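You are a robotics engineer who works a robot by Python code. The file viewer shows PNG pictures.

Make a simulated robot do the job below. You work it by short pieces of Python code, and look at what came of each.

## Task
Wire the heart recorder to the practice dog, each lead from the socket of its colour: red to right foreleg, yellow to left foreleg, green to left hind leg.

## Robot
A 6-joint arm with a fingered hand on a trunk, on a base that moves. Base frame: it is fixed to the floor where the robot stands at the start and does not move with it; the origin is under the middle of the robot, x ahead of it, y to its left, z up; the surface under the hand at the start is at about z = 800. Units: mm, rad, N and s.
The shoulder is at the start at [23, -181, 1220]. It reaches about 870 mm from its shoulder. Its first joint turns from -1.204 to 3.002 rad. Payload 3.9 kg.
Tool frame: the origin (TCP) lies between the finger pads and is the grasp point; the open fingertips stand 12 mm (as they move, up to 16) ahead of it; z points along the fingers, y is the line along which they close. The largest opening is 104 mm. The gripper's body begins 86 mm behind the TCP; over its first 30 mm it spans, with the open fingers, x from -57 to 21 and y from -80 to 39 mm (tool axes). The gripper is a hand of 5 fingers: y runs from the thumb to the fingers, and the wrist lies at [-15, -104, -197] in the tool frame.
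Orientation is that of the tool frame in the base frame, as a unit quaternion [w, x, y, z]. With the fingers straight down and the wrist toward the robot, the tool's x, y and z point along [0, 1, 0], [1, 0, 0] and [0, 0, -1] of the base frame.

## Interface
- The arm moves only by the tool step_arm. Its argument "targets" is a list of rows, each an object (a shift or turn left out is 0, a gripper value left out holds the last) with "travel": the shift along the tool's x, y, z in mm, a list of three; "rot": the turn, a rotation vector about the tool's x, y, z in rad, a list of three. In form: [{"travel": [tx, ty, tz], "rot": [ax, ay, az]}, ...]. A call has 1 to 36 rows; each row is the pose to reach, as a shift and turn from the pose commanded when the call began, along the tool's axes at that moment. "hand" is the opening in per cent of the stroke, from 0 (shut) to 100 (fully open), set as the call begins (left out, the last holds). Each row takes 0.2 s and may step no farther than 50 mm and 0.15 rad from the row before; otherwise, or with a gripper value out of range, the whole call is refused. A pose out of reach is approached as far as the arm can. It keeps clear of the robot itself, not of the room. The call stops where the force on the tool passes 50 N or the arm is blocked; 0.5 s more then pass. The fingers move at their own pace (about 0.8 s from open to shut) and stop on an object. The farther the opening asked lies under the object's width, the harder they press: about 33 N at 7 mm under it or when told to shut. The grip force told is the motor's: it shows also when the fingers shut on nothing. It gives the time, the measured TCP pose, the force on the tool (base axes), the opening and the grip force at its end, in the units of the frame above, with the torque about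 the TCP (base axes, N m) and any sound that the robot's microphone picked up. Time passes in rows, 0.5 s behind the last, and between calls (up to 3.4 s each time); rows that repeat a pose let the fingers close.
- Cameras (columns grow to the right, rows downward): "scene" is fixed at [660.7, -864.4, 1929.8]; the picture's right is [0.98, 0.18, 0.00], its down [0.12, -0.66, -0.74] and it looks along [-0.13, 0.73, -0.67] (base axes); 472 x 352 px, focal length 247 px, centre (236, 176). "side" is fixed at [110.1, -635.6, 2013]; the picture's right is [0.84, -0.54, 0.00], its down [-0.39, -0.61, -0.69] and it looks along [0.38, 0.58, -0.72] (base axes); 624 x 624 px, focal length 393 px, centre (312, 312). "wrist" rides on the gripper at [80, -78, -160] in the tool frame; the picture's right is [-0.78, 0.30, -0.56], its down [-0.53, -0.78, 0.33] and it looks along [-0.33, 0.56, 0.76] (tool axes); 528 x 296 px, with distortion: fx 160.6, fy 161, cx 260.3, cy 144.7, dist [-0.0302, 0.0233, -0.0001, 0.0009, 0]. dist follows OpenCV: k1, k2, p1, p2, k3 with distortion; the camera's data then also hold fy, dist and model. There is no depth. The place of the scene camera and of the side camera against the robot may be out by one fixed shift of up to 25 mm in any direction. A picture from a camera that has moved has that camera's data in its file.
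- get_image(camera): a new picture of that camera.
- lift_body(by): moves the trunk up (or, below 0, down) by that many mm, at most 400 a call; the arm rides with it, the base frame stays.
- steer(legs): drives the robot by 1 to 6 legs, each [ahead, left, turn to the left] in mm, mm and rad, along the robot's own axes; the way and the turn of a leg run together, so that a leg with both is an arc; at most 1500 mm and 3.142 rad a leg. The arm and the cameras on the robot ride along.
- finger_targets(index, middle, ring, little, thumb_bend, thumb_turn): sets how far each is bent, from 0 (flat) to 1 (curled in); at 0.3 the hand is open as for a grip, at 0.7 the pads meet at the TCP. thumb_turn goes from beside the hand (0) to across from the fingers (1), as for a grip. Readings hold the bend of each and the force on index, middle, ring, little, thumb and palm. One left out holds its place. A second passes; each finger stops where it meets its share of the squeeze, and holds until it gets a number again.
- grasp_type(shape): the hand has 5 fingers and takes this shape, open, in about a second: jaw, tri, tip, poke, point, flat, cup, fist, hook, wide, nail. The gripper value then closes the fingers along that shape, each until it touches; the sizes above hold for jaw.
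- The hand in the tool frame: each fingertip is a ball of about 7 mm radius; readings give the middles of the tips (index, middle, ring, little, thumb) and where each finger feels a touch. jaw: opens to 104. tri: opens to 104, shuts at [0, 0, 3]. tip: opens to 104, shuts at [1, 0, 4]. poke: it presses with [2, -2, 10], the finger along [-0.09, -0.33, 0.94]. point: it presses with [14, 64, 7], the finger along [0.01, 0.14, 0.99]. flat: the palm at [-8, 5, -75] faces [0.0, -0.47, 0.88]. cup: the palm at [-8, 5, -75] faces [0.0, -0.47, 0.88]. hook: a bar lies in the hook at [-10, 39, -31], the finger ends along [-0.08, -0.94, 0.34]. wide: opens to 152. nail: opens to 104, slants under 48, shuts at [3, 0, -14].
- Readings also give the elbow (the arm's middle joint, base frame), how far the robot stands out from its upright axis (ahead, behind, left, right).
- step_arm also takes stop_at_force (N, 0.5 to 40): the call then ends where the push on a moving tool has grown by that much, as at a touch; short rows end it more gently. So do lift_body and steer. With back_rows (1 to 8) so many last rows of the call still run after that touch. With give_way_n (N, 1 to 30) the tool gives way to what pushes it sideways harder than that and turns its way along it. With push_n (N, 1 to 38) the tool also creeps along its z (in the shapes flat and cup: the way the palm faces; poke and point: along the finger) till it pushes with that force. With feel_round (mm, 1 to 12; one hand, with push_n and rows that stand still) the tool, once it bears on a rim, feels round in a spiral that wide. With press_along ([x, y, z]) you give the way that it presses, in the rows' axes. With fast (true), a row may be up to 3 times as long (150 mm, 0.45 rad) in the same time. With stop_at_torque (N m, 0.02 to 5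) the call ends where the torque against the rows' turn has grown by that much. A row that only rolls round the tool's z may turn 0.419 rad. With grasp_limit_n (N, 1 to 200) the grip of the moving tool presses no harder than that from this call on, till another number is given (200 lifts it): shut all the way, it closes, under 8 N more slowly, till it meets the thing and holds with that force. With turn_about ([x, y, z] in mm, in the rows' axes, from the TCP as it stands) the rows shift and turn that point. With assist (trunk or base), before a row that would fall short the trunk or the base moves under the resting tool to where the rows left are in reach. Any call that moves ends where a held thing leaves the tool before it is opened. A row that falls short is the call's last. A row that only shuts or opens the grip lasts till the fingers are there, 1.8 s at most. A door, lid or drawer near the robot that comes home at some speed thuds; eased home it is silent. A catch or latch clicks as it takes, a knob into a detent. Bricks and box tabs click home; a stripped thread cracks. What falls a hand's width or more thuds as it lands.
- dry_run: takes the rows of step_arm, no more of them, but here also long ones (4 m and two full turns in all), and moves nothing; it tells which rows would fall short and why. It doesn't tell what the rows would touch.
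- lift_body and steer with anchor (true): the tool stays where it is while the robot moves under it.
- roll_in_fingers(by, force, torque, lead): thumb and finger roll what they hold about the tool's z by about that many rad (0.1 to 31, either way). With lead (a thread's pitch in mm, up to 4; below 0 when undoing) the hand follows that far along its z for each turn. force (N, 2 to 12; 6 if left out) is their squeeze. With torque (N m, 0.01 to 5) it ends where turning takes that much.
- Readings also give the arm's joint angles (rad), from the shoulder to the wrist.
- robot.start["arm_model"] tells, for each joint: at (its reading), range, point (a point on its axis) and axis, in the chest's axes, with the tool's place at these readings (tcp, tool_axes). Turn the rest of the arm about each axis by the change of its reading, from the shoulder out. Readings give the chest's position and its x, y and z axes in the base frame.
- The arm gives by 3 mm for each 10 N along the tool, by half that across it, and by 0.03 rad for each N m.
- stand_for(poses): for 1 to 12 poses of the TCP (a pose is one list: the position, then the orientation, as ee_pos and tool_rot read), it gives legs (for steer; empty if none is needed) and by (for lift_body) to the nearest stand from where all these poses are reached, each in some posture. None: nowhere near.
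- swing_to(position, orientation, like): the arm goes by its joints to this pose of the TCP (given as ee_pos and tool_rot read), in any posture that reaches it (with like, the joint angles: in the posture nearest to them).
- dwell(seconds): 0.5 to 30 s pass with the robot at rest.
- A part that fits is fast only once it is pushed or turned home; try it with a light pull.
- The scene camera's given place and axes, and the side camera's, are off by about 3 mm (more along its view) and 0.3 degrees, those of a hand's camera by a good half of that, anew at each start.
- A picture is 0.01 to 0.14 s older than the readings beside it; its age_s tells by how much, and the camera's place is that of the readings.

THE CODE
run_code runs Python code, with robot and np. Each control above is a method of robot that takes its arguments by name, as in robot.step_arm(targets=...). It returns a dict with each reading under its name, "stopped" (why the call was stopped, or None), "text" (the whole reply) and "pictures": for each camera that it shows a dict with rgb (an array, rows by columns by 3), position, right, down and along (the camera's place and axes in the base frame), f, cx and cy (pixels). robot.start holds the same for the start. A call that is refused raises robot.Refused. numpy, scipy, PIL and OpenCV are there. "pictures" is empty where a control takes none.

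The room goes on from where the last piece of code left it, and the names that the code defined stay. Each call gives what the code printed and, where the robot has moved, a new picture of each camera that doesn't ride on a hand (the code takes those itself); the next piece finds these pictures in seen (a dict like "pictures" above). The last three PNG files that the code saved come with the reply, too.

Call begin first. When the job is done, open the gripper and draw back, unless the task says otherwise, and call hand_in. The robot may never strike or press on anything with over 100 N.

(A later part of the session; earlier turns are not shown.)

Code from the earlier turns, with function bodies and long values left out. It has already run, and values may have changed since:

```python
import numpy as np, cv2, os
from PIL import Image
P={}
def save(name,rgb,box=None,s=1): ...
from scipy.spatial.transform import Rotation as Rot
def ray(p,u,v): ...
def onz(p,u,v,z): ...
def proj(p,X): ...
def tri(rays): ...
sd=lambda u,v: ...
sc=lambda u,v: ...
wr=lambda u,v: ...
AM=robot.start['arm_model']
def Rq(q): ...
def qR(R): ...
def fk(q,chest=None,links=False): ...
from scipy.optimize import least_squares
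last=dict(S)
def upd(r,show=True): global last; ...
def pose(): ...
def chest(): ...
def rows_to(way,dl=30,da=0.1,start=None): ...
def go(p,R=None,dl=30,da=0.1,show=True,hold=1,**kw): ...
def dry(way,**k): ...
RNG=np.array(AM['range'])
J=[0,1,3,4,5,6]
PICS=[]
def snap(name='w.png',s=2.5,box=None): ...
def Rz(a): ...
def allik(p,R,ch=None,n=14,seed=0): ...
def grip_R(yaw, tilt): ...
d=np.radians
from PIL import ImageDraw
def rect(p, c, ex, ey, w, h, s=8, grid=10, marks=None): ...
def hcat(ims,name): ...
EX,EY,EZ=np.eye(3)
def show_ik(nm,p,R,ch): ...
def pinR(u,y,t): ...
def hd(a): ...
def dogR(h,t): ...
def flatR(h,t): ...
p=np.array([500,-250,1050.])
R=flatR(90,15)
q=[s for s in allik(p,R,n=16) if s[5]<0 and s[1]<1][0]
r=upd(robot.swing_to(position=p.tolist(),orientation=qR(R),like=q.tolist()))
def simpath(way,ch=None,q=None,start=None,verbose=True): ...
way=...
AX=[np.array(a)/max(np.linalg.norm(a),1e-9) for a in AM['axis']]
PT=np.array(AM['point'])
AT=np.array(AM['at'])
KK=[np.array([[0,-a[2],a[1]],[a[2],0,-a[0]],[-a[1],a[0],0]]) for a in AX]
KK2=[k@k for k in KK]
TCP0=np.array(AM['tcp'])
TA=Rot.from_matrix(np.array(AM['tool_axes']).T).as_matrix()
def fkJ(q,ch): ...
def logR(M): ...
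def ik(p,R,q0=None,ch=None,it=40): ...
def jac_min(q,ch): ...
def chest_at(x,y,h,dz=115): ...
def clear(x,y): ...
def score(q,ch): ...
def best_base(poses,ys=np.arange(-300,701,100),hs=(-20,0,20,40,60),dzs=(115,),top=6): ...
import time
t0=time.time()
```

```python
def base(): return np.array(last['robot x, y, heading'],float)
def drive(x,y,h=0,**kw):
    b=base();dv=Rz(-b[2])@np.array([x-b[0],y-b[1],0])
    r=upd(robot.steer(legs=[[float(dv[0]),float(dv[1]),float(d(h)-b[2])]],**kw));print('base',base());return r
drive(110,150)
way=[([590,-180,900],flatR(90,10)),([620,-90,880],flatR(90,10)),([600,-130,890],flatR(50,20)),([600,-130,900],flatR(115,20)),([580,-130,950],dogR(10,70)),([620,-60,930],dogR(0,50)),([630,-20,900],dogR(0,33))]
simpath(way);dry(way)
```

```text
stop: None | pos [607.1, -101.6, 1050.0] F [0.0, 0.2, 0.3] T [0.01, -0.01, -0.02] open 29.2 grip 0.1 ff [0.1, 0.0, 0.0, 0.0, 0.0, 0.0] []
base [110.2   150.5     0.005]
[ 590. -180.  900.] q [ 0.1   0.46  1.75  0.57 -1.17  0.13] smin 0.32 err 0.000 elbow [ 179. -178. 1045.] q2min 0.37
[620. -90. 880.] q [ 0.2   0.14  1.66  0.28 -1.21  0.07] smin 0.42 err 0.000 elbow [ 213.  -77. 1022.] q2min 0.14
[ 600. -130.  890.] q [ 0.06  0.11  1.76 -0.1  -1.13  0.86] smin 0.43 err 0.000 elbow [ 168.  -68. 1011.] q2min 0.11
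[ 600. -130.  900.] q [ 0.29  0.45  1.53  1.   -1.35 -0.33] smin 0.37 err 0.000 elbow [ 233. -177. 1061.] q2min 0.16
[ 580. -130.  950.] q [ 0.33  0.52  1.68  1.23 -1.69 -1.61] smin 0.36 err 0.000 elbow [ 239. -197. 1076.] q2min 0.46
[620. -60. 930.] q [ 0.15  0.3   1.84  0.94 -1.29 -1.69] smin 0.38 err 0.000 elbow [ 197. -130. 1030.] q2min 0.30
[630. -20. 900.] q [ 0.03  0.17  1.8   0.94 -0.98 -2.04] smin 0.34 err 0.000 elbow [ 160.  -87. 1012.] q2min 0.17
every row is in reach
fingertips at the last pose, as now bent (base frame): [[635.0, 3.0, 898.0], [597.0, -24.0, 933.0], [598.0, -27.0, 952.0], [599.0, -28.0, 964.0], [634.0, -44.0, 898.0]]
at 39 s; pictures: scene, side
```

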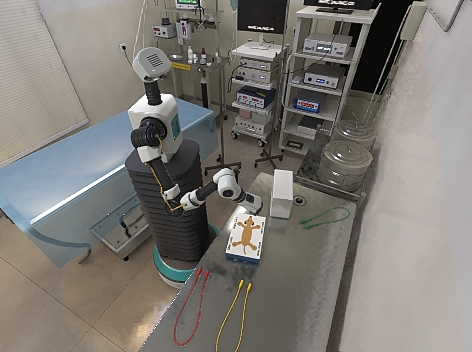

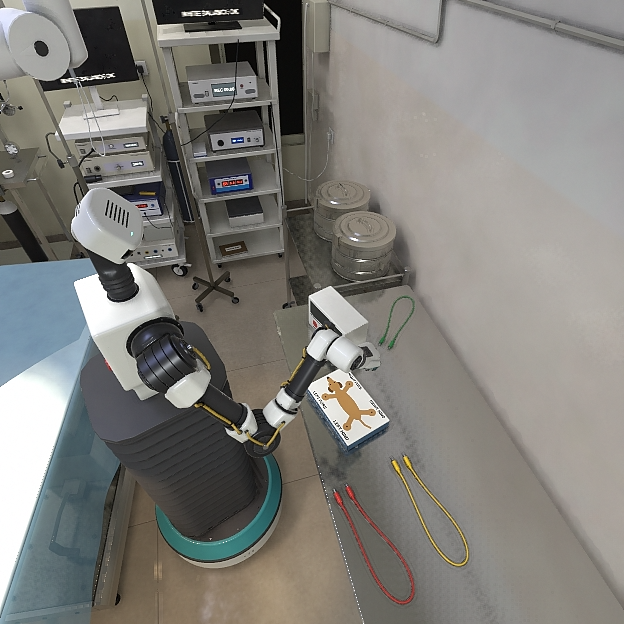

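```python
i0=len(PICS)
for p,R in way:
    r=go(p,R,hold=2)
    if r['stopped']:break
    snap(None)
def sheet(idx,name,s=1.5,cols=2):
    ims=[cv2.resize(np.asarray(PICS[i]['rgb']).astype(np.uint8),None,fx=s,fy=s,interpolation=cv2.INTER_CUBIC) for i in idx]
    while len(ims)%cols: ims.append(np.zeros_like(ims[0]))
    Image.fromarray(np.vstack([np.hstack(ims[i:i+cols]) for i in range(0,len(ims),cols)])).save(name)
sheet(range(i0,len(PICS)),'a.png',1.4)
```

```text
stop: None | pos [592.0, -177.2, 900.8] F [0.3, 0.0, 0.5] T [0.01, 0.01, 0.02] open 29.2 grip 0.0 ff [0.0, 0.0, 0.1, 0.0, 0.0, 0.0] []
pic 7
stop: None | pos [618.6, -89.5, 880.7] F [0.3, 0.3, -0.1] T [0.01, 0.0, 0.0] open 29.2 grip 0.1 ff [0.0, 0.0, 0.0, 0.1, 0.1, 0.1] []
pic 8
stop: None | pos [602.2, -132.1, 888.8] F [-0.4, 0.8, 1.2] T [-0.01, 0.04, -0.01] open 29.2 grip 0.1 ff [0.0, 0.0, 0.1, 0.1, 0.1, 0.0] []
pic 9
stop: None | pos [600.2, -130.6, 900.2] F [0.1, 0.3, 0.2] T [0.0, -0.01, 0.0] open 29.2 grip 0.0 ff [0.0, 0.0, 0.0, 0.1, 0.0, 0.0] []
pic 10
stop: None | pos [579.6, -131.0, 950.1] F [0.3, 1.0, -0.8] T [-0.01, 0.0, -0.01] open 29.2 grip 0.0 ff [0.0, 0.0, 0.0, 0.1, 0.1, 0.0] []
pic 11
stop: None | pos [619.3, -58.9, 929.9] F [0.1, -0.3, -0.5] T [0.02, 0.01, -0.01] open 29.2 grip 0.0 ff [0.0, 0.1, 0.1, 0.0, 0.1, 0.1] []
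pic 12
stop: None | pos [631.0, -21.1, 898.0] F [-0.1, 0.1, 0.4] T [-0.02, 0.02, 0.0] open 29.2 grip 0.2 ff [0.0, 0.0, 0.0, 0.0, 0.1, 0.1] []
pic 13
at 54 s; pictures: scene, side, a.png
```

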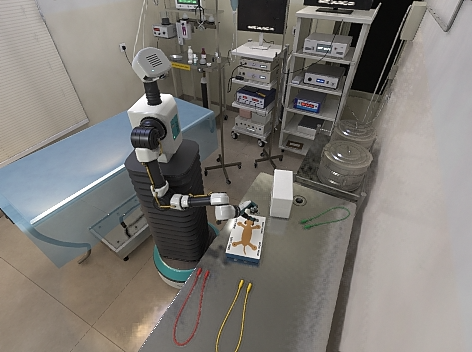

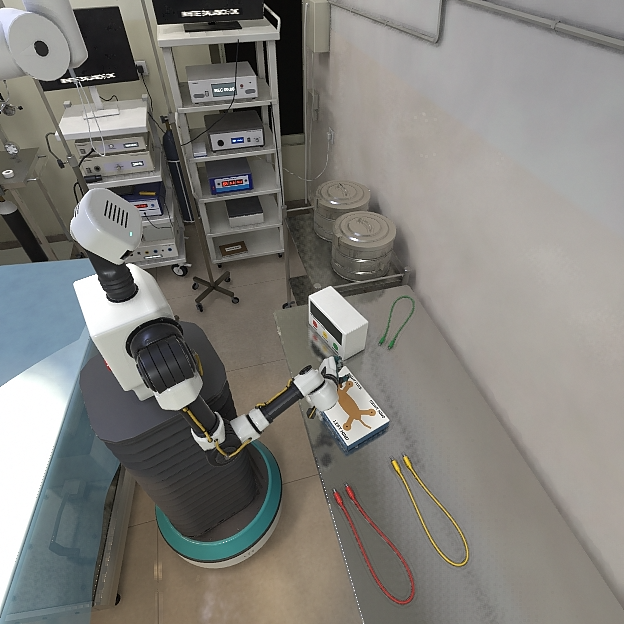

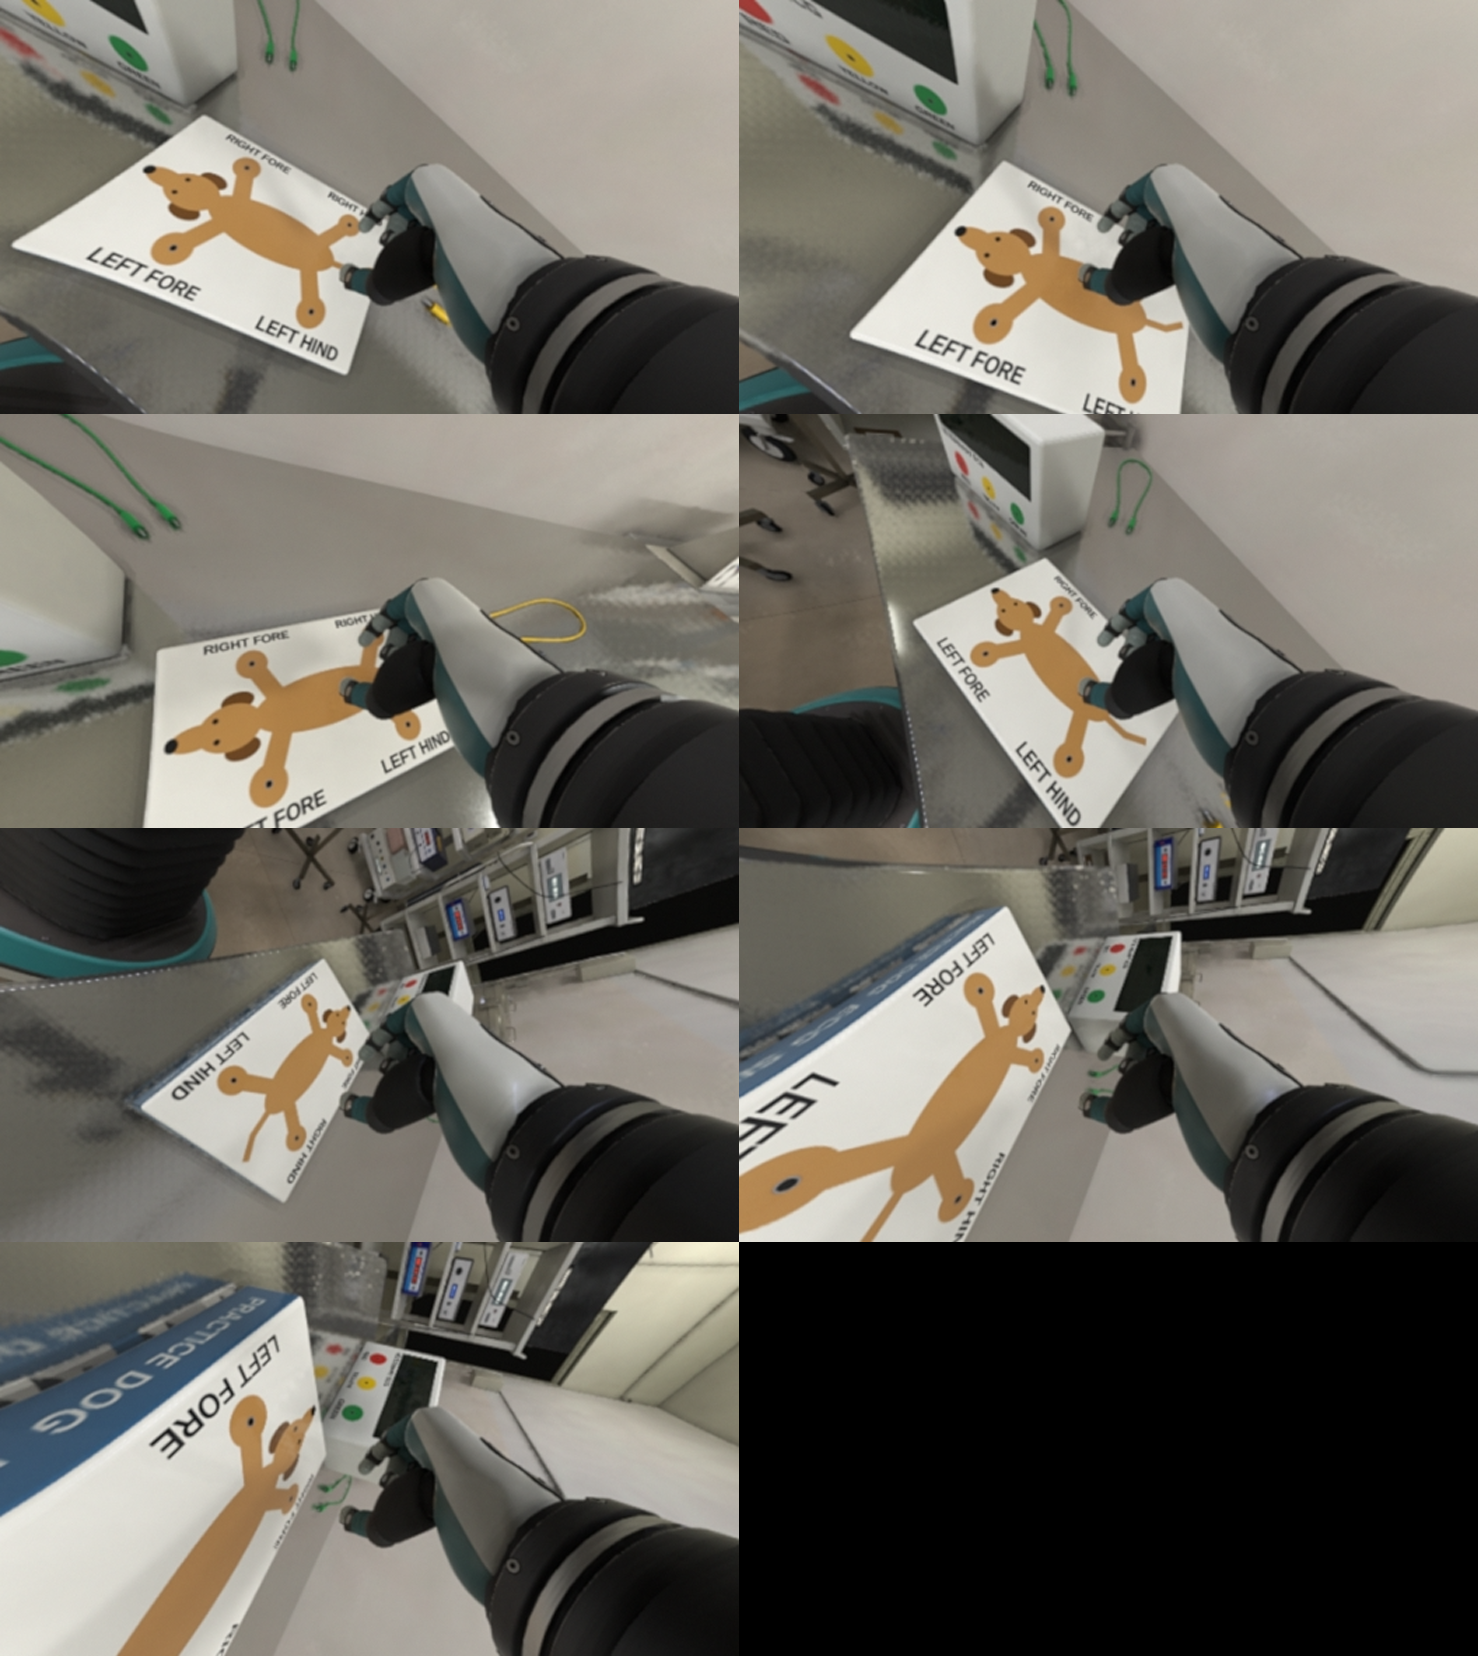

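```python
from scipy import ndimage as ndi
F={'RF':np.array([643,-47,831.]),'LF':np.array([539,-47,831.]),'RH':np.array([641,-177,831.]),'LH':np.array([538,-174,831.]),
   'sG':np.array([700,116,843.]),'sY':np.array([700,182,843.]),'sR':np.array([700,248,843.])}
def axes_of(k): return (EX,EY) if k[0]!='s' else (-EY,EZ)
def detect(p,k,c=None,rad=9):
    c=F[k] if c is None else c;ex,ey=axes_of(k);s=5;W=50
    uv=proj(p,c)[0]
    if (c-p['position'])@p['along']<30 or not(8<uv[0]<520 and 8<uv[1]<288): return None,None
    im=np.asarray(rect(p,c,ex,ey,W,W,s,0)).astype(float);g=ndi.gaussian_filter(im.sum(2),4)
    yy,xx=np.mgrid[:W*s,:W*s];U=(xx+.5)/s-W/2;V=W/2-(yy+.5)/s
    if k[0]=='s':
        ch={'sG':im[...,1]-(im[...,0]+im[...,2])/2,'sY':(im[...,0]+im[...,1])/2-im[...,2],'sR':im[...,0]-(im[...,1]+im[...,2])/2}[k]
        hi=np.percentile(ch,90);lo=np.percentile(ch,25)
        if hi-lo<25:return None,None
        m=ndi.binary_fill_holes(ch>(hi+lo)/2);lb,n=ndi.label(m);m=lb==(np.argmax(np.bincount(lb.ravel())[1:])+1)
        u,v=U[m].mean(),V[m].mean()
    else:
        dog=g-ndi.median_filter(g[::5,::5],9).repeat(5,0).repeat(5,1)
        gg=np.where(U**2+V**2<rad**2,g,1e9);j=np.argmin(gg);u,v=U.ravel()[j],V.ravel()[j]
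        for _ in range(3):
            rr=np.hypot(U-u,V-v);bg=np.median(g[(rr>6)&(rr<8)]);w=np.clip(bg-g-0.25*(bg-g[rr<2].min()),0,None)*(rr<6)
            if w.sum()<=0:return None,None
            u,v=(w*U).sum()/w.sum(),(w*V).sum()/w.sum()
    X=c+u*ex+v*ey
    return proj(p,X)[0],rect(p,c,ex,ey,W,W,3,0,[X])
OBS={}
def detect_all(idx,name='a.png',keys=None):
    keys=keys or list(F);o=Image.new('RGB',(153*len(keys),153*len(idx)))
    for a,i in enumerate(idx):
        for b,k in enumerate(keys):
            uv,im=detect(PICS[i],k)
            if uv is not None:
                OBS[(i,k)]=uv;ImageDraw.Draw(im).text((2,2),'%d %s'%(i,k),fill=(0,0,255));o.paste(im,(153*b,153*a))
    o.save(name)
detect_all(list(range(3,14)))
```

```text
at 54 s; pictures: a.png
```

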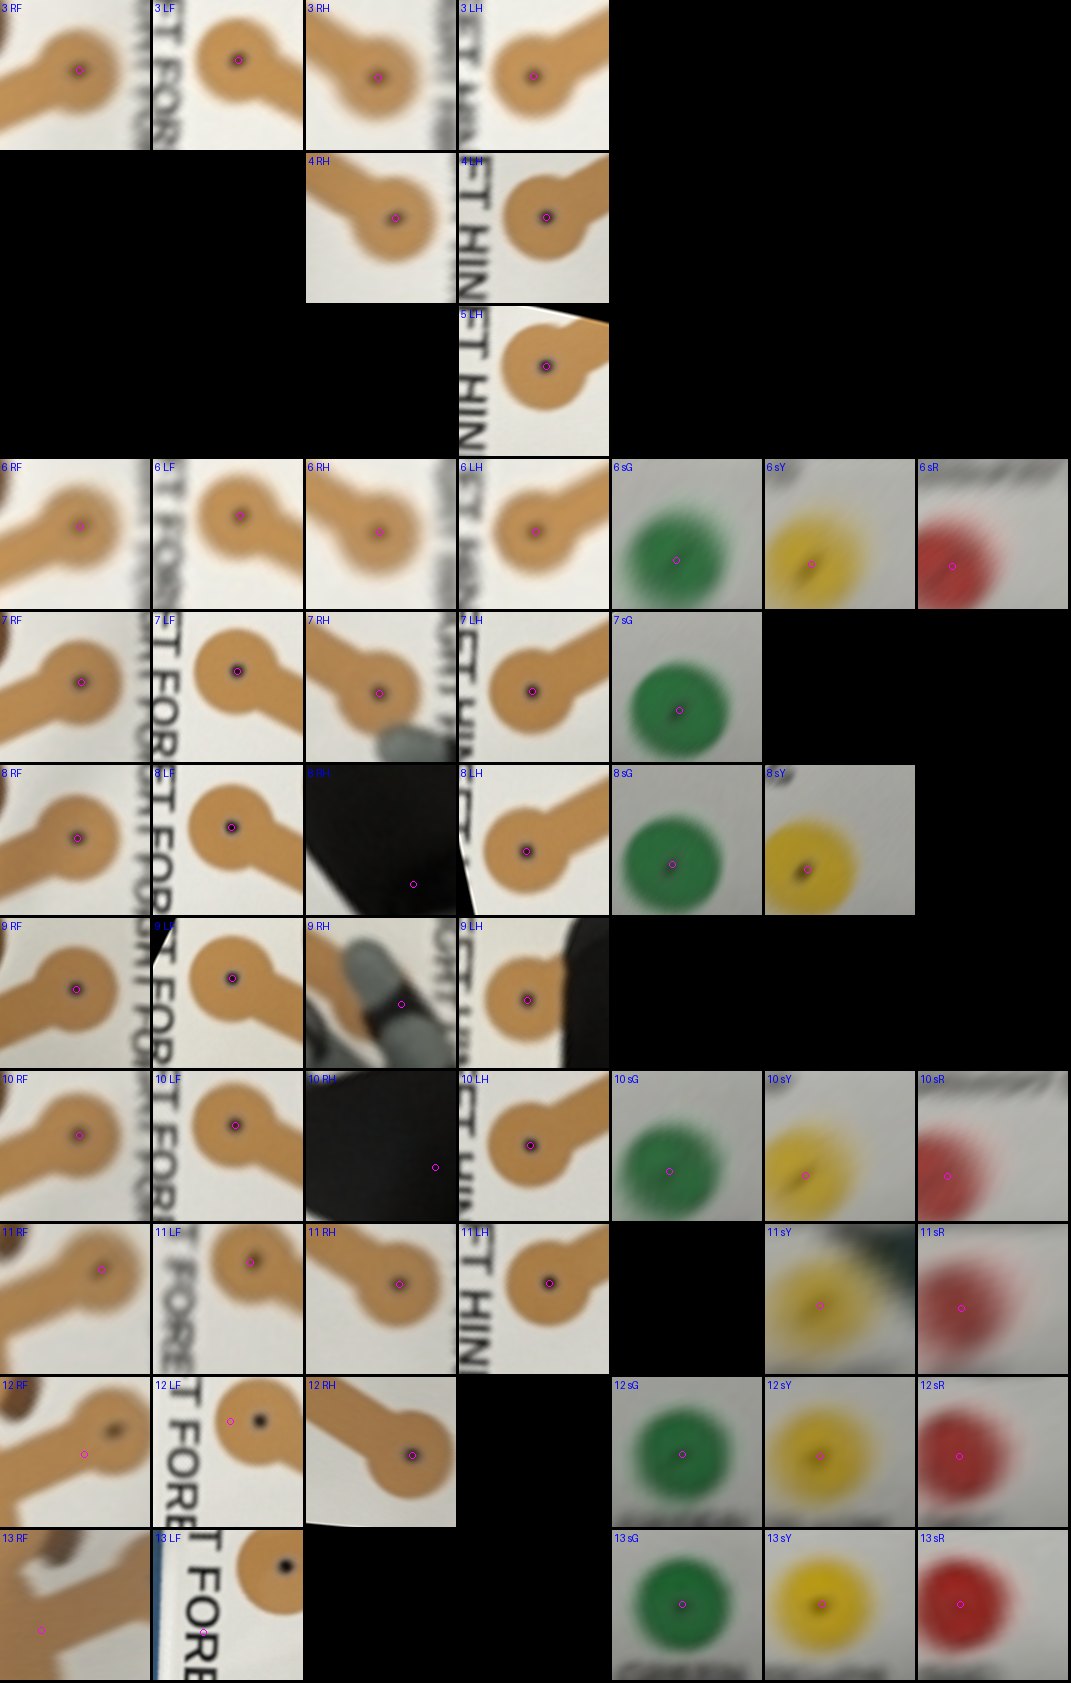

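```python
BAD={(8,'RH'),(9,'RH'),(10,'RH'),(13,'RF'),(11,'sY')}
MOUNT=np.zeros(6)
def corr(p,m=None,e=None):
    m=MOUNT if m is None else m
    if e is not None: m=m+e
    C=np.stack([p['right'],p['down'],p['along']],1);U_,_,V_=np.linalg.svd(C);C=U_@V_
    q=dict(p);q['position']=np.array(p['position'])+C@m[:3];C=C@Rot.from_rotvec(m[3:]/1000).as_matrix()
    q['right'],q['down'],q['along']=C.T;return q
def bundle(skip=(),sp=.5,sr=2.,idx=None,fixmount=False,verbose=True):
    global MOUNT
    ob={k:v for k,v in OBS.items() if k not in BAD and k not in skip and (idx is None or k[0] in idx)};ks=sorted({k for _,k in ob});ii=sorted({i for i,_ in ob})
    def f(x):
        m=x[:6];X=x[6:6+3*len(ks)].reshape(-1,3);E=x[6+3*len(ks):].reshape(-1,6);cams={i:corr(PICS[i],m,E[a]) for a,i in enumerate(ii)}
        r=[(proj(cams[i],X[ks.index(k)])[0]-uv)/(.2 if k[0]!='s' else .3) for (i,k),uv in ob.items()]
        return np.r_[np.concatenate(r),(m-MOUNT)*100 if fixmount else m/np.array([2,2,2,4,4,4]),(E/np.array([sp]*3+[sr]*3)).ravel()]
    s=least_squares(f,np.r_[MOUNT,np.concatenate([F[k] for k in ks]),np.zeros(6*len(ii))],loss='soft_l1',f_scale=2)
    MOUNT=s.x[:6];X=s.x[6:6+3*len(ks)].reshape(-1,3);E=s.x[6+3*len(ks):].reshape(-1,6)
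    cov=np.sqrt(np.diag(np.linalg.inv(s.jac.T@s.jac)))
    for a,k in enumerate(ks):F[k]=X[a];print(k,X[a].round(2),cov[6+3*a:9+3*a].round(2))
    print('mount',MOUNT.round(2),cov[:6].round(2));r=s.fun[:2*len(ob)].reshape(-1,2)
    print('rms',np.sqrt((r**2).mean()),[(k,r[a].round(1).tolist()) for a,k in enumerate(ob) if np.abs(r[a]).max()>2.5])
    if verbose:
        for a,i in enumerate(ii):print(i,E[a].round(2))
bundle(skip={(12,'RF'),(12,'LF'),(13,'LF')},verbose=False)
_det=detect
def detect(p,k,c=None,rad=9): return _det(corr(p),k,c,rad)
detect_all(list(range(3,14)));BAD-={(13,'RF')}
bundle()
```

```text
LF [540.69 -41.73 840.67] [0.53 0.58 1.29]
LH [ 536.47 -172.17  841.85] [0.54 0.47 1.22]
RF [640.97 -45.06 841.35] [0.67 0.58 1.27]
RH [ 636.3  -175.44  842.2 ] [0.76 0.5  1.25]
sG [697.48 119.54 841.72] [1.2  1.38 1.34]
sR [695.63 257.97 841.69] [1.57 2.55 1.61]
sY [696.19 188.88 842.04] [1.38 1.97 1.49]
mount [ 0.58 -1.69 -3.31  2.52 -2.53 -0.11] [0.82 0.64 0.98 1.99 1.69 1.78]
rms 0.3916400096636761 []
LF [540.87 -42.07 841.91] [0.5  0.52 0.9 ]
LH [ 536.56 -172.27  842.25] [0.49 0.45 0.94]
RF [640.96 -45.26 842.05] [0.61 0.53 0.97]
RH [ 636.64 -175.4   842.33] [0.67 0.47 1.03]
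sG [697.62 119.36 842.08] [1.13 1.28 1.31]
sR [694.76 258.67 842.62] [1.47 2.33 1.54]
sY [696.1  188.91 842.55] [1.31 1.83 1.46]
mount [ 0.93 -2.   -3.52  2.01 -2.64  0.09] [0.65 0.45 0.81 1.64 1.47 1.71]
rms 0.25700920012431544 []
3 [-0.13 -0.41  0.16  1.85  0.21  0.99]
4 [-0.22  0.29 -0.02 -0.72 -0.82 -1.4 ]
5 [ 0.2  -0.2   0.03  0.45  0.61  0.93]
6 [ 0.07  0.07 -0.11 -0.02 -0.14  0.06]
7 [-0.12  0.04 -0.31  0.64 -1.47 -0.38]
8 [ 0.31  0.11  0.59  0.29  1.31 -0.8 ]
9 [-0.01  0.21 -0.4  -1.29 -0.14  0.11]
10 [ 0.07 -0.16  0.15 -0.02  0.77  0.17]
11 [-0.28  0.11 -0.61 -0.06 -0.59  0.42]
12 [ 0.2   0.05  0.57 -0.06  0.12 -0.42]
13 [-0.04 -0.25 -0.19 -0.48 -0.52  0.3 ]
at 54 s; pictures: a.png
```

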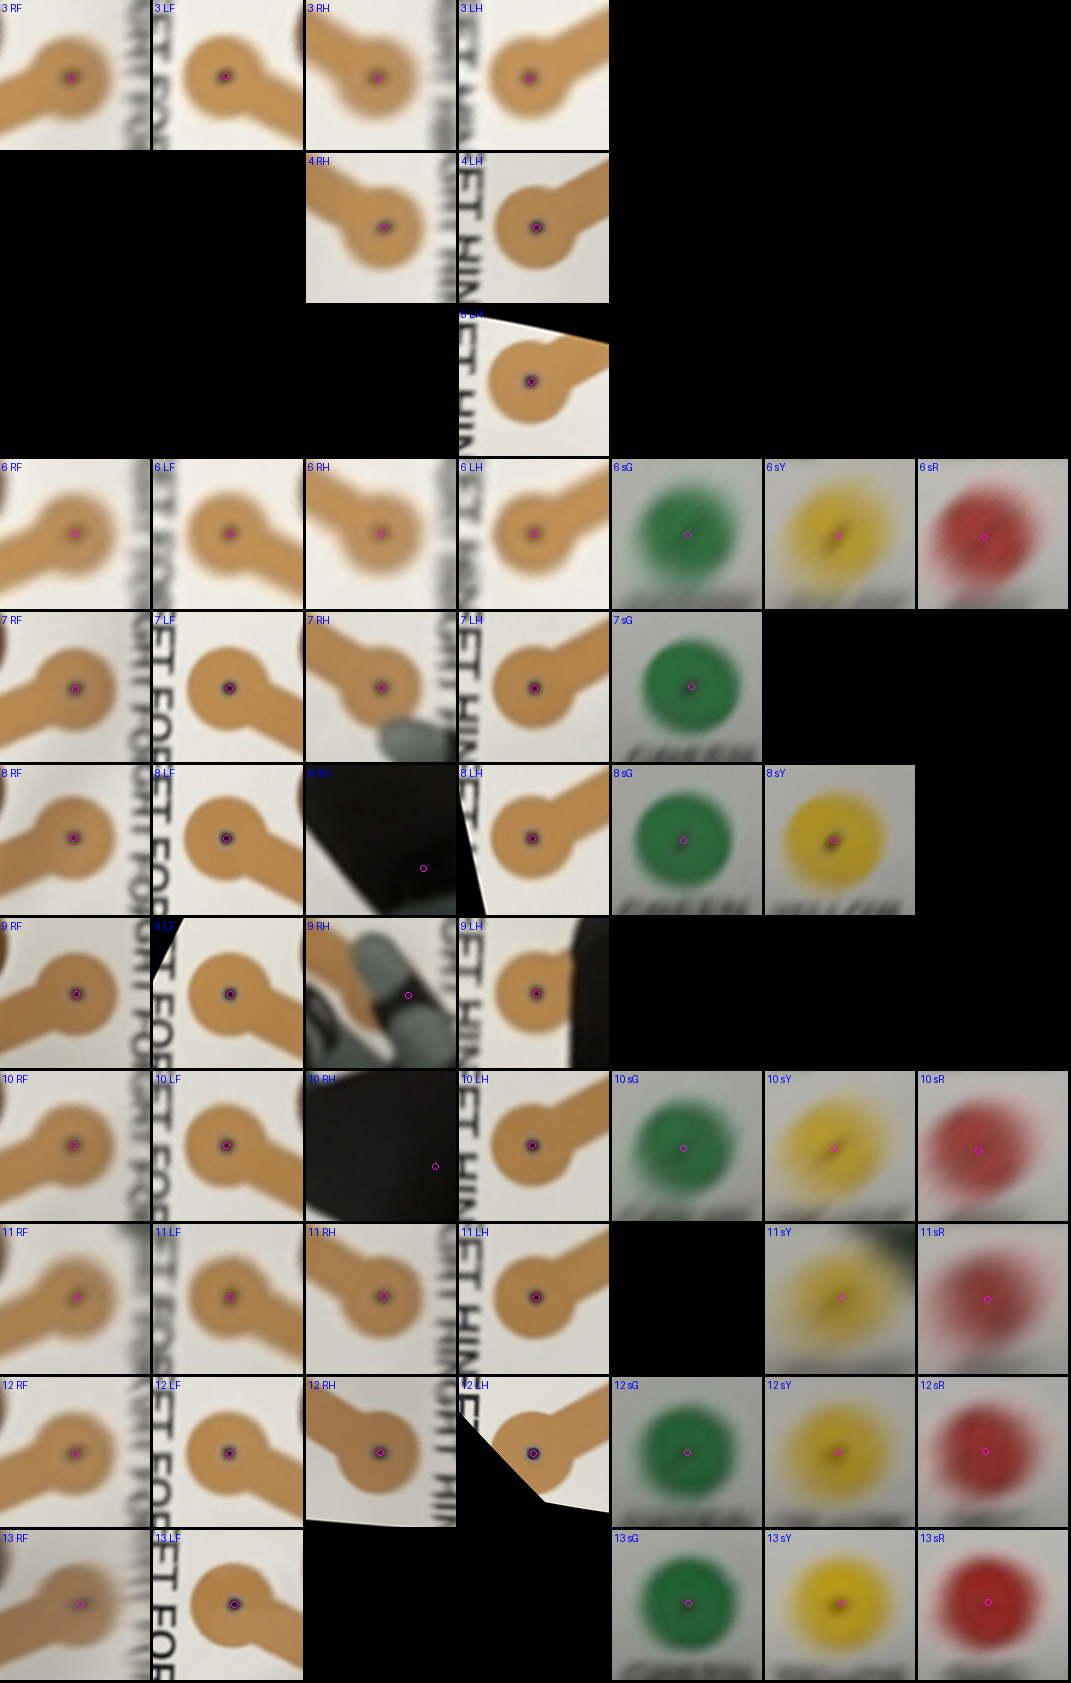

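```python
PL=dict(r=6.,L=29.,r1=4.5,r2=3.,L2=10.,pin=14.,rp=1.9)
def circ(c,u,r,n=20):
    a=np.cross(u,[.3,.5,.81]);a/=np.linalg.norm(a);b=np.cross(u,a);th=np.arange(n)*2*np.pi/n
    return c+r*(np.cos(th)[:,None]*a+np.sin(th)[:,None]*b)
def chroma(rgb,col):
    im=np.asarray(rgb).astype(float);R_,G_,B_=im[...,0],im[...,1],im[...,2]
    return {'r':R_-(G_+B_)/2-np.abs(G_-B_)*.5,'y':np.minimum(R_,G_*1.25)-B_,'g':G_-np.maximum(R_,B_)}[col]
def render(p,f,u,box,pl=PL,ss=8,parts=('body','cone','cab'),blur=.9):
    x0,y0,x1,y1=box;im=np.zeros(((y1-y0)*ss,(x1-x0)*ss),np.uint8)
    segs={'body':(0,pl['r'],-pl['L'],pl['r']),'cone':(-pl['L'],pl['r1'],-pl['L']-pl['L2'],pl['r2']),'cab':(-pl['L']-pl['L2'],2.4,-pl['L']-pl['L2']-12,2.4),'pin':(0,pl['rp'],pl['pin'],pl['rp'])}
    for k in parts:
        a,ra,b,rb=segs[k];uv=(proj(p,np.vstack([circ(f+a*u,u,ra),circ(f+b*u,u,rb)]))-[x0,y0])*ss-.5
        h=cv2.convexHull((uv*16).round().astype(np.int32));cv2.fillConvexPoly(im,h,255,cv2.LINE_AA,4)
    im=cv2.resize(im.astype(np.float32)/255,(x1-x0,y1-y0),interpolation=cv2.INTER_AREA)
    return cv2.GaussianBlur(im,(0,0),blur)
def outline(p,f,u,s=10,pad=14,pl=PL,box=None):
    if box is None:
        uv=proj(p,[f+u*16,f-u*45]);box=(int(uv[:,0].min()-pad),int(uv[:,1].min()-pad),int(uv[:,0].max()+pad),int(uv[:,1].max()+pad))
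    im=np.array(Image.fromarray(np.asarray(p['rgb']).astype(np.uint8)).crop(box).resize(((box[2]-box[0])*s,(box[3]-box[1])*s),Image.BICUBIC))
    for a,ra,b,rb in [(0,pl['r'],-pl['L'],pl['r']),(-pl['L'],pl['r1'],-pl['L']-pl['L2'],pl['r2']),(0,pl['rp'],pl['pin'],pl['rp'])]:
        uv=(proj(p,np.vstack([circ(f+a*u,u,ra),circ(f+b*u,u,rb)]))-box[:2])*s
        cv2.polylines(im,[cv2.convexHull((uv*16).astype(np.int32))],True,(0,255,255),1,cv2.LINE_AA,4)
    return Image.fromarray(im)
def fit_flat(idx,col,f0,h0,z=None,shape=False,name='a.png',pitch=False):
    cams=[corr(PICS[i]) for i in idx];x=np.array([f0[0],f0[1],f0[2],h0,PL['r'],PL['L'],0.],float)
    free=[0,1,3]+([2] if z is None else [])+([4,5] if shape else [])+([6] if pitch else [])
    if z is not None:x[2]=z
    U=lambda x:hd(x[3])*np.cos(d(x[6]))+EZ*np.sin(d(x[6]))
    for rnd in range(3):
        data=[]
        for p in cams:
            uv=proj(p,[x[:3]+U(x)*10,x[:3]-U(x)*42]);box=(max(0,int(uv[:,0].min()-12)),max(0,int(uv[:,1].min()-12)),min(528,int(uv[:,0].max()+12)),min(296,int(uv[:,1].max()+12)))
            c=chroma(p['rgb'],col)[box[1]:box[3],box[0]:box[2]];bg=np.median(c);hi=np.percentile(c,97);c=np.clip((c-bg)/((hi-bg)*.8),0,1)
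            m=render(p,x[:3],U(x),box,dict(PL,r=10,r1=9,r2=7),parts=('body','cone'),blur=2)>.1
            data.append((p,box,c,m))
        def f(v):
            y=x.copy();y[free]=v;pl=dict(PL,r=y[4],L=y[5])
            return np.concatenate([(np.clip(render(p,y[:3],U(y),box,pl)/.8,0,1)-c)[m] for p,box,c,m in data])
        def jac(v):
            return np.stack([(f(v+e*.4)-f(v-e*.4))/.8 for e in np.eye(len(v))],1)
        s=least_squares(f,x[free],jac,max_nfev=20);x[free]=s.x
    print('plug',x.round(2),'rms',np.sqrt((s.fun**2).mean()).round(3))
    if name:hcat([outline(p,x[:3],U(x),8,10,dict(PL,r=x[4],L=x[5])) for p in cams],name)
    return x[:3].copy(),x[3],U(x)
fB=fit_flat([3,4,5],'r',[432,-320,807],82,shape=True)
fA=fit_flat([3,4,5,6],'r',[393,-315,807],82,shape=True,name='b.png')
```

```text
plug [ 434.88 -319.34  796.25   83.09    6.28   29.56    0.  ] rms 0.122
plug [ 393.57 -314.22  788.06   83.01    6.22   30.45    0.  ] rms 0.118
at 54 s; pictures: a.png, b.png
```

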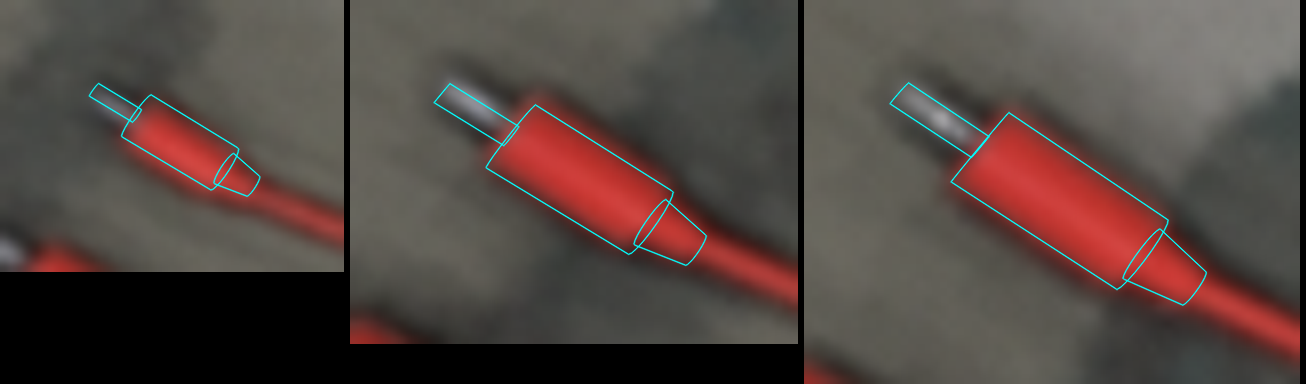

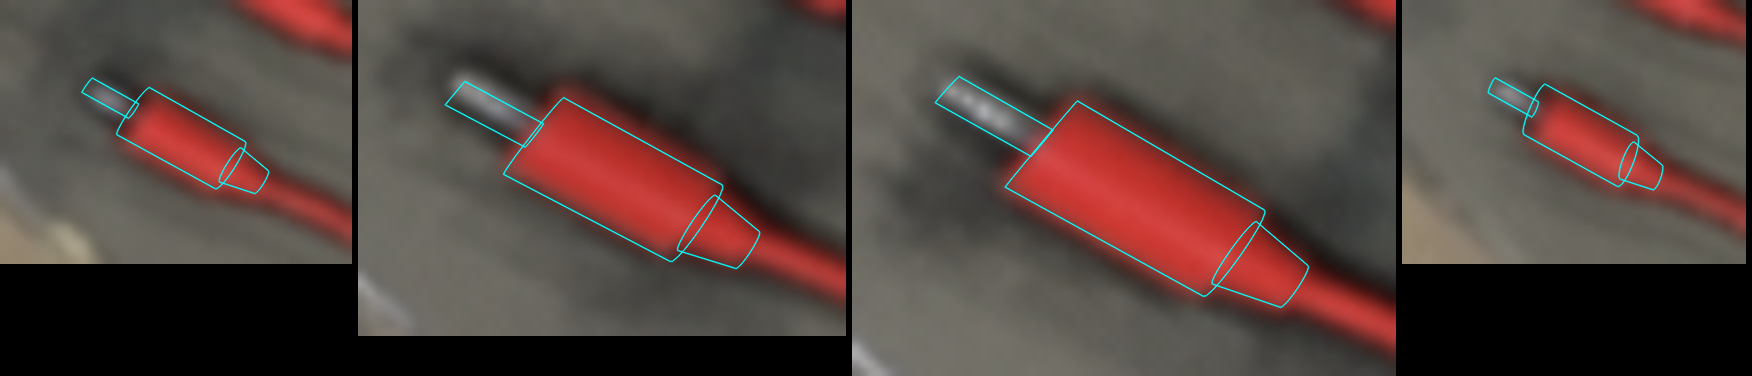

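```python
way=[([600,-100,950],dogR(0,50)),([520,-250,930],flatR(83,33)),([432,-335,860],flatR(83,33))]
simpath(way+[([432,-335,808],flatR(83,33))]);r=robot.dry_run(targets=rows_to(way+[([432,-335,808],flatR(83,33))],60,.25));print(r['text'])
if 'every row' in r['text']:
    for p,R in way: go(p,R);
    snap('a.png')
```

```text
[ 600. -100.  950.] q [ 0.09  0.5   1.91  1.11 -1.23 -1.63] smin 0.35 err 0.000 elbow [ 175. -190. 1051.] q2min 0.24
[ 520. -250.  930.] q [-0.3   1.11  1.77  1.5  -0.59  0.24] smin 0.20 err 0.000 elbow [ 103. -328. 1190.] q2min 0.54
[ 432. -335.  860.] q [-0.46  1.2   1.41  2.28 -0.59 -0.58] smin 0.14 err 0.000 elbow [  93. -340. 1218.] q2min 1.17
[ 432. -335.  808.] q [-0.27  0.98  1.23  2.04 -0.73 -0.6 ] smin 0.22 err 0.000 elbow [  98. -307. 1153.] q2min 0.98
every row is in reach
fingertips at the last pose, as now bent (base frame): [[454.0, -335.0, 806.0], [423.0, -367.0, 844.0], [418.0, -385.0, 843.0], [415.0, -397.0, 842.0], [407.0, -330.0, 807.0]]
stop: None | pos [598.2, -99.6, 950.4] F [-0.9, 0.2, 0.3] T [0.01, 0.01, 0.01] open 29.2 grip 0.0 ff [0.1, 0.1, 0.1, 0.0, 0.0, 0.0] []
stop: None | pos [521.7, -250.4, 931.7] F [0.2, -0.7, 0.3] T [-0.01, 0.0, -0.03] open 29.2 grip 0.0 ff [0.0, 0.0, 0.0, 0.0, 0.0, 0.0] []
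stop: None | pos [430.9, -336.8, 860.4] F [-0.8, 0.2, -0.7] T [0.0, -0.01, 0.0] open 29.2 grip 0.1 ff [0.0, 0.0, 0.0, 0.0, 0.0, 0.1] []
pic 14
at 62 s; pictures: scene, side, a.png
```

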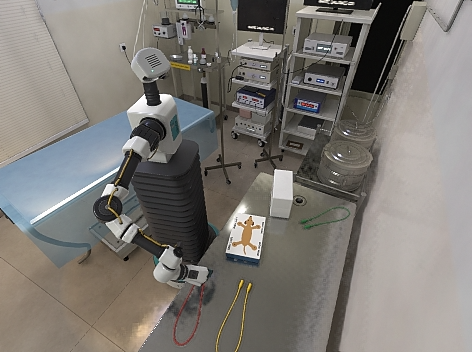

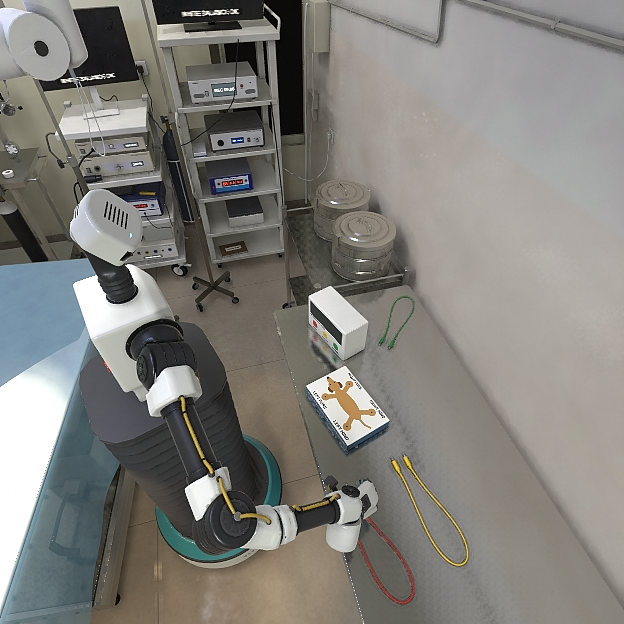

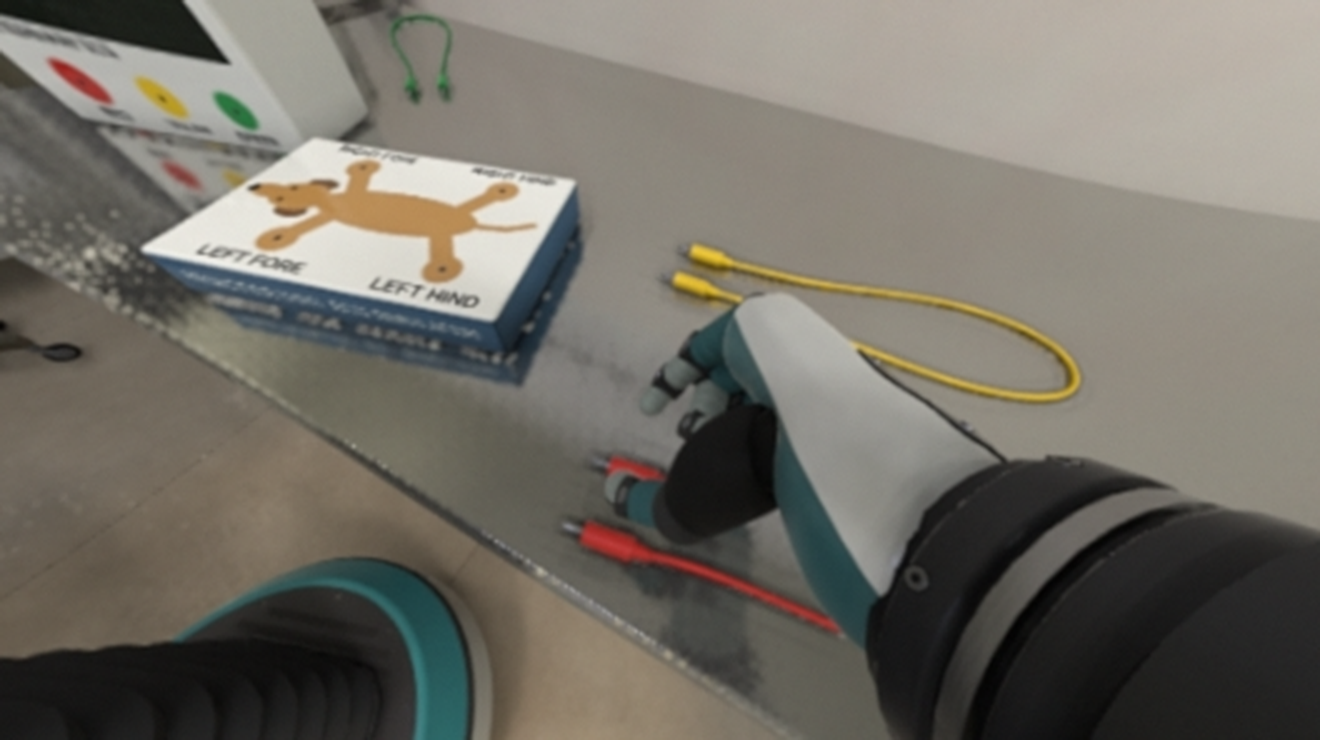

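```python
def fine(p,R,n=3,tol=.35,show=False):
    for _ in range(n):
        a,B=pose()
        if np.linalg.norm(a-p)<tol and np.linalg.norm(logR(B.T@R))<.004:break
        r=go(p,R,show=show,hold=1)
        if r['stopped']:print('stopped',r['stopped']);break
    a,B=pose();print('fine err',(a-p).round(2),logR(B@R.T).round(4))
def tips():
    a,B=pose();return np.array(last['fingertips'])@B.T+a
R=flatR(83,33)
go([480,-325,830],R);snap('a.png')
r=go([480,-325,800],R,dl=2,stop_at_force=3,hold=0);print(r['text']);print(tips())
snap('b.png')
go([480,-325,830],R)
fA=fit_flat([4,5,14,15],'r',[393,-315,807],82,shape=True,name='c.png')
```

```text
stop: None | pos [481.4, -322.6, 829.0] F [0.4, 0.1, -0.2] T [0.01, 0.0, -0.01] open 29.2 grip 0.0 ff [0.0, 0.0, 0.0, 0.0, 0.0, 0.0] []
pic 15
stop: stopped in row 11: the force on the tool changed by as much as was asked; the commanded pose now lies on the row's line, as far along as the tool got | pos [479.5, -324.2, 812.5] F [1.2, -1.0, 1.5] T [-0.04, 0.01, -0.01] open 29.2 grip 0.0 ff [0.1, 0.1, 0.1, 0.1, 0.7, 0.1] []
t: 66.5
ee_pos: [479.5, -324.2, 812.5]
tool_rot: [-0.19, 0.72, 0.633, 0.212]
force: [1.2, -1.0, 1.5]
wrist_torque: [-0.04, 0.01, -0.01]
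opening: 29.2
grasp_force: 0.0
shape: tip
bend: [0.57, 0.93, 0.95, 0.96, 0.59, 1.0]
finger forces: [0.1, 0.1, 0.1, 0.1, 0.7, 0.1]
fingertips: [[-0.4, 22.2, 4.0], [-9.2, -3.9, -47.0], [-25.0, -6.5, -56.1], [-36.2, -7.4, -61.4], [-0.3, -24.5, 2.9]]
touch: [-, -, -, -, [-5.9, -25.9, 12.4]]
joint angles: [-0.134, 0.902, 0.0, 1.251, 1.791, -0.764, -0.415]
elbow: [121.6, -293.2, 1131.2]
joints allow a turn about the tool's z of: [2.443, -0.524]
trunk travel left (down, up): [-440.0, 17.0]
robot x, y, heading: [110.2, 150.4, 0.005]
stands out: [417.0, 305.0, 284.0, 635.0]
chest position: [79.4, 142.4, 1336.2]
chest axes: [[1.0, -0.0001, -0.001], [0.0001, 1.0, 0.0042], [0.001, -0.0042, 1.0]]
stopped in row 11: the force on the tool changed by as much as was asked; the commanded pose now lies on the row's line, as far along as the tool got
[[ 501.737 -325.174  808.814]
 [ 471.588 -356.821  846.882]
 [ 466.7   -374.55   845.898]
 [ 464.245 -386.614  844.232]
 [ 455.352 -319.778  810.034]]
pic 16
stop: None | pos [479.2, -325.5, 831.5] F [0.4, -0.1, 0.3] T [-0.01, 0.01, 0.0] open 29.2 grip 0.1 ff [0.0, 0.0, 0.1, 0.0, 0.0, 0.0] []
plug [ 394.23 -313.13  807.2    83.5     5.82   27.05    0.  ] rms 0.148
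at 67 s; pictures: scene, side, a.png, b.png
```

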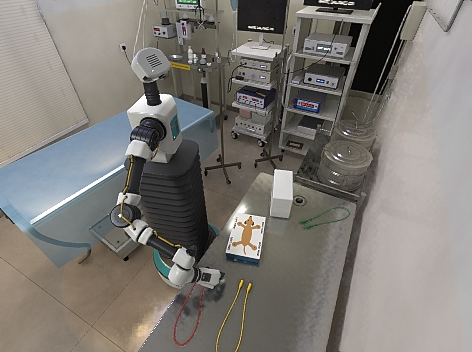

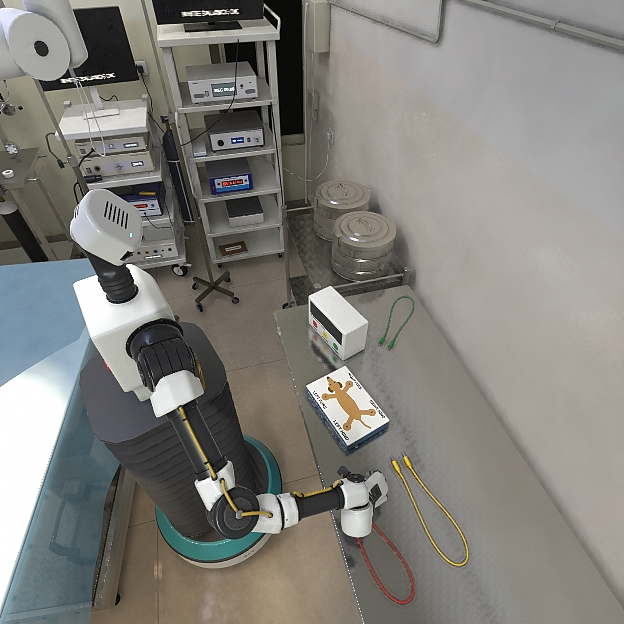

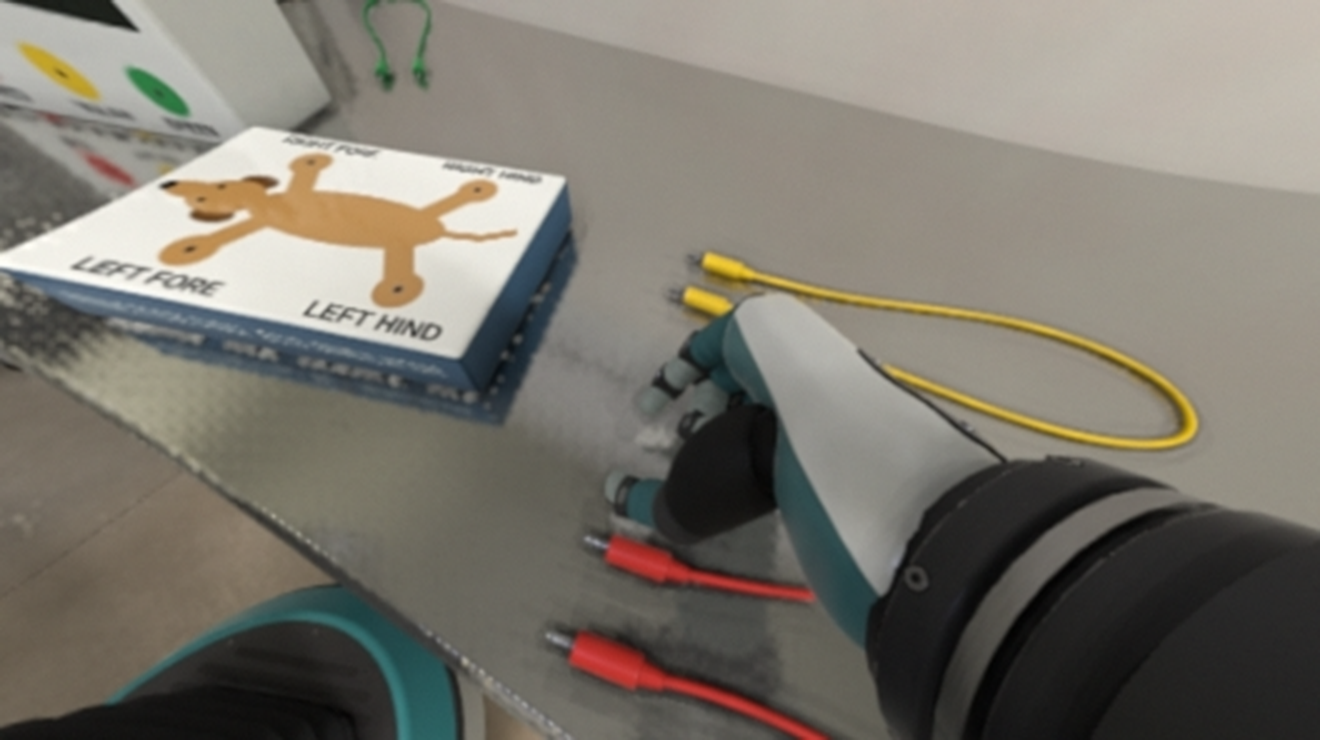

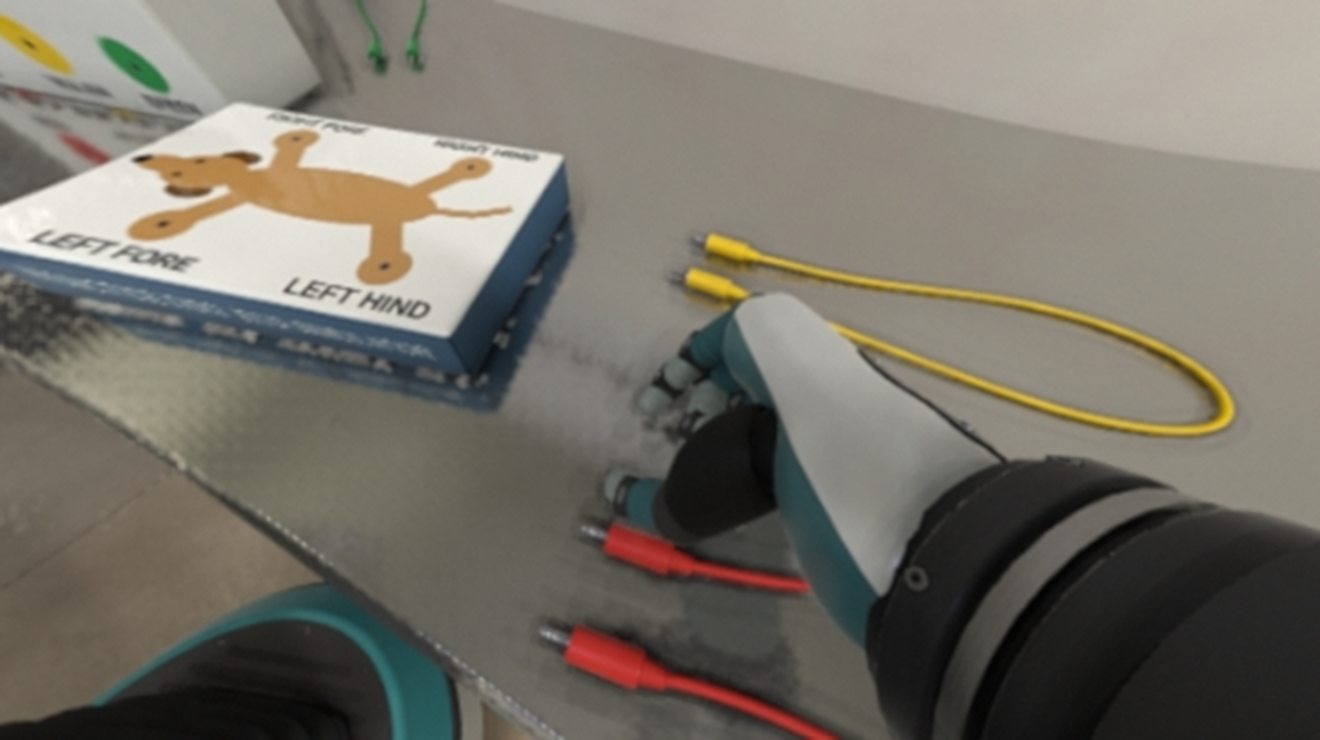

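```python
PL.update(L=27.5,r=5.9)
fB=fit_flat([4,5,15,16],'r',[433,-319,806],83,shape=True,name='c.png')
fB=fit_flat([15,16],'r',[433,-319,806],83,z=806.3,name='c.png')
def pick_pose(f,h,t,g=13.,zt=811.):
    R=flatR(h,t);c=np.array([f[0],f[1],zt])-hd(h)*g   # pinch centre
    return c-R@np.array([0,-.6,3.4]),R
pp,R=pick_pose(fB[0],fB[1],33);print(pp)
go(pp+[0,0,18],R);fine(pp+[0,0,14],R)
snap('a.png',6,(190,110,350,250))
```

```text
plug [ 436.06 -318.46  793.41   82.77    6.32   30.13    0.  ] rms 0.09
plug [ 434.05 -318.97  806.3    83.03    5.9    27.5     0.  ] rms 0.074
[ 432.849 -333.784  813.851]
stop: None | pos [435.0, -333.4, 830.1] F [0.4, 0.0, -0.5] T [0.03, -0.05, -0.01] open 29.2 grip 0.2 ff [0.1, 0.1, 0.0, 0.0, 0.1, 0.0] []
fine err [-0.25 -0.22 -1.85] [0.005 0.002 0.004]
pic 17
at 70 s; pictures: scene, side, c.png, a.png
```

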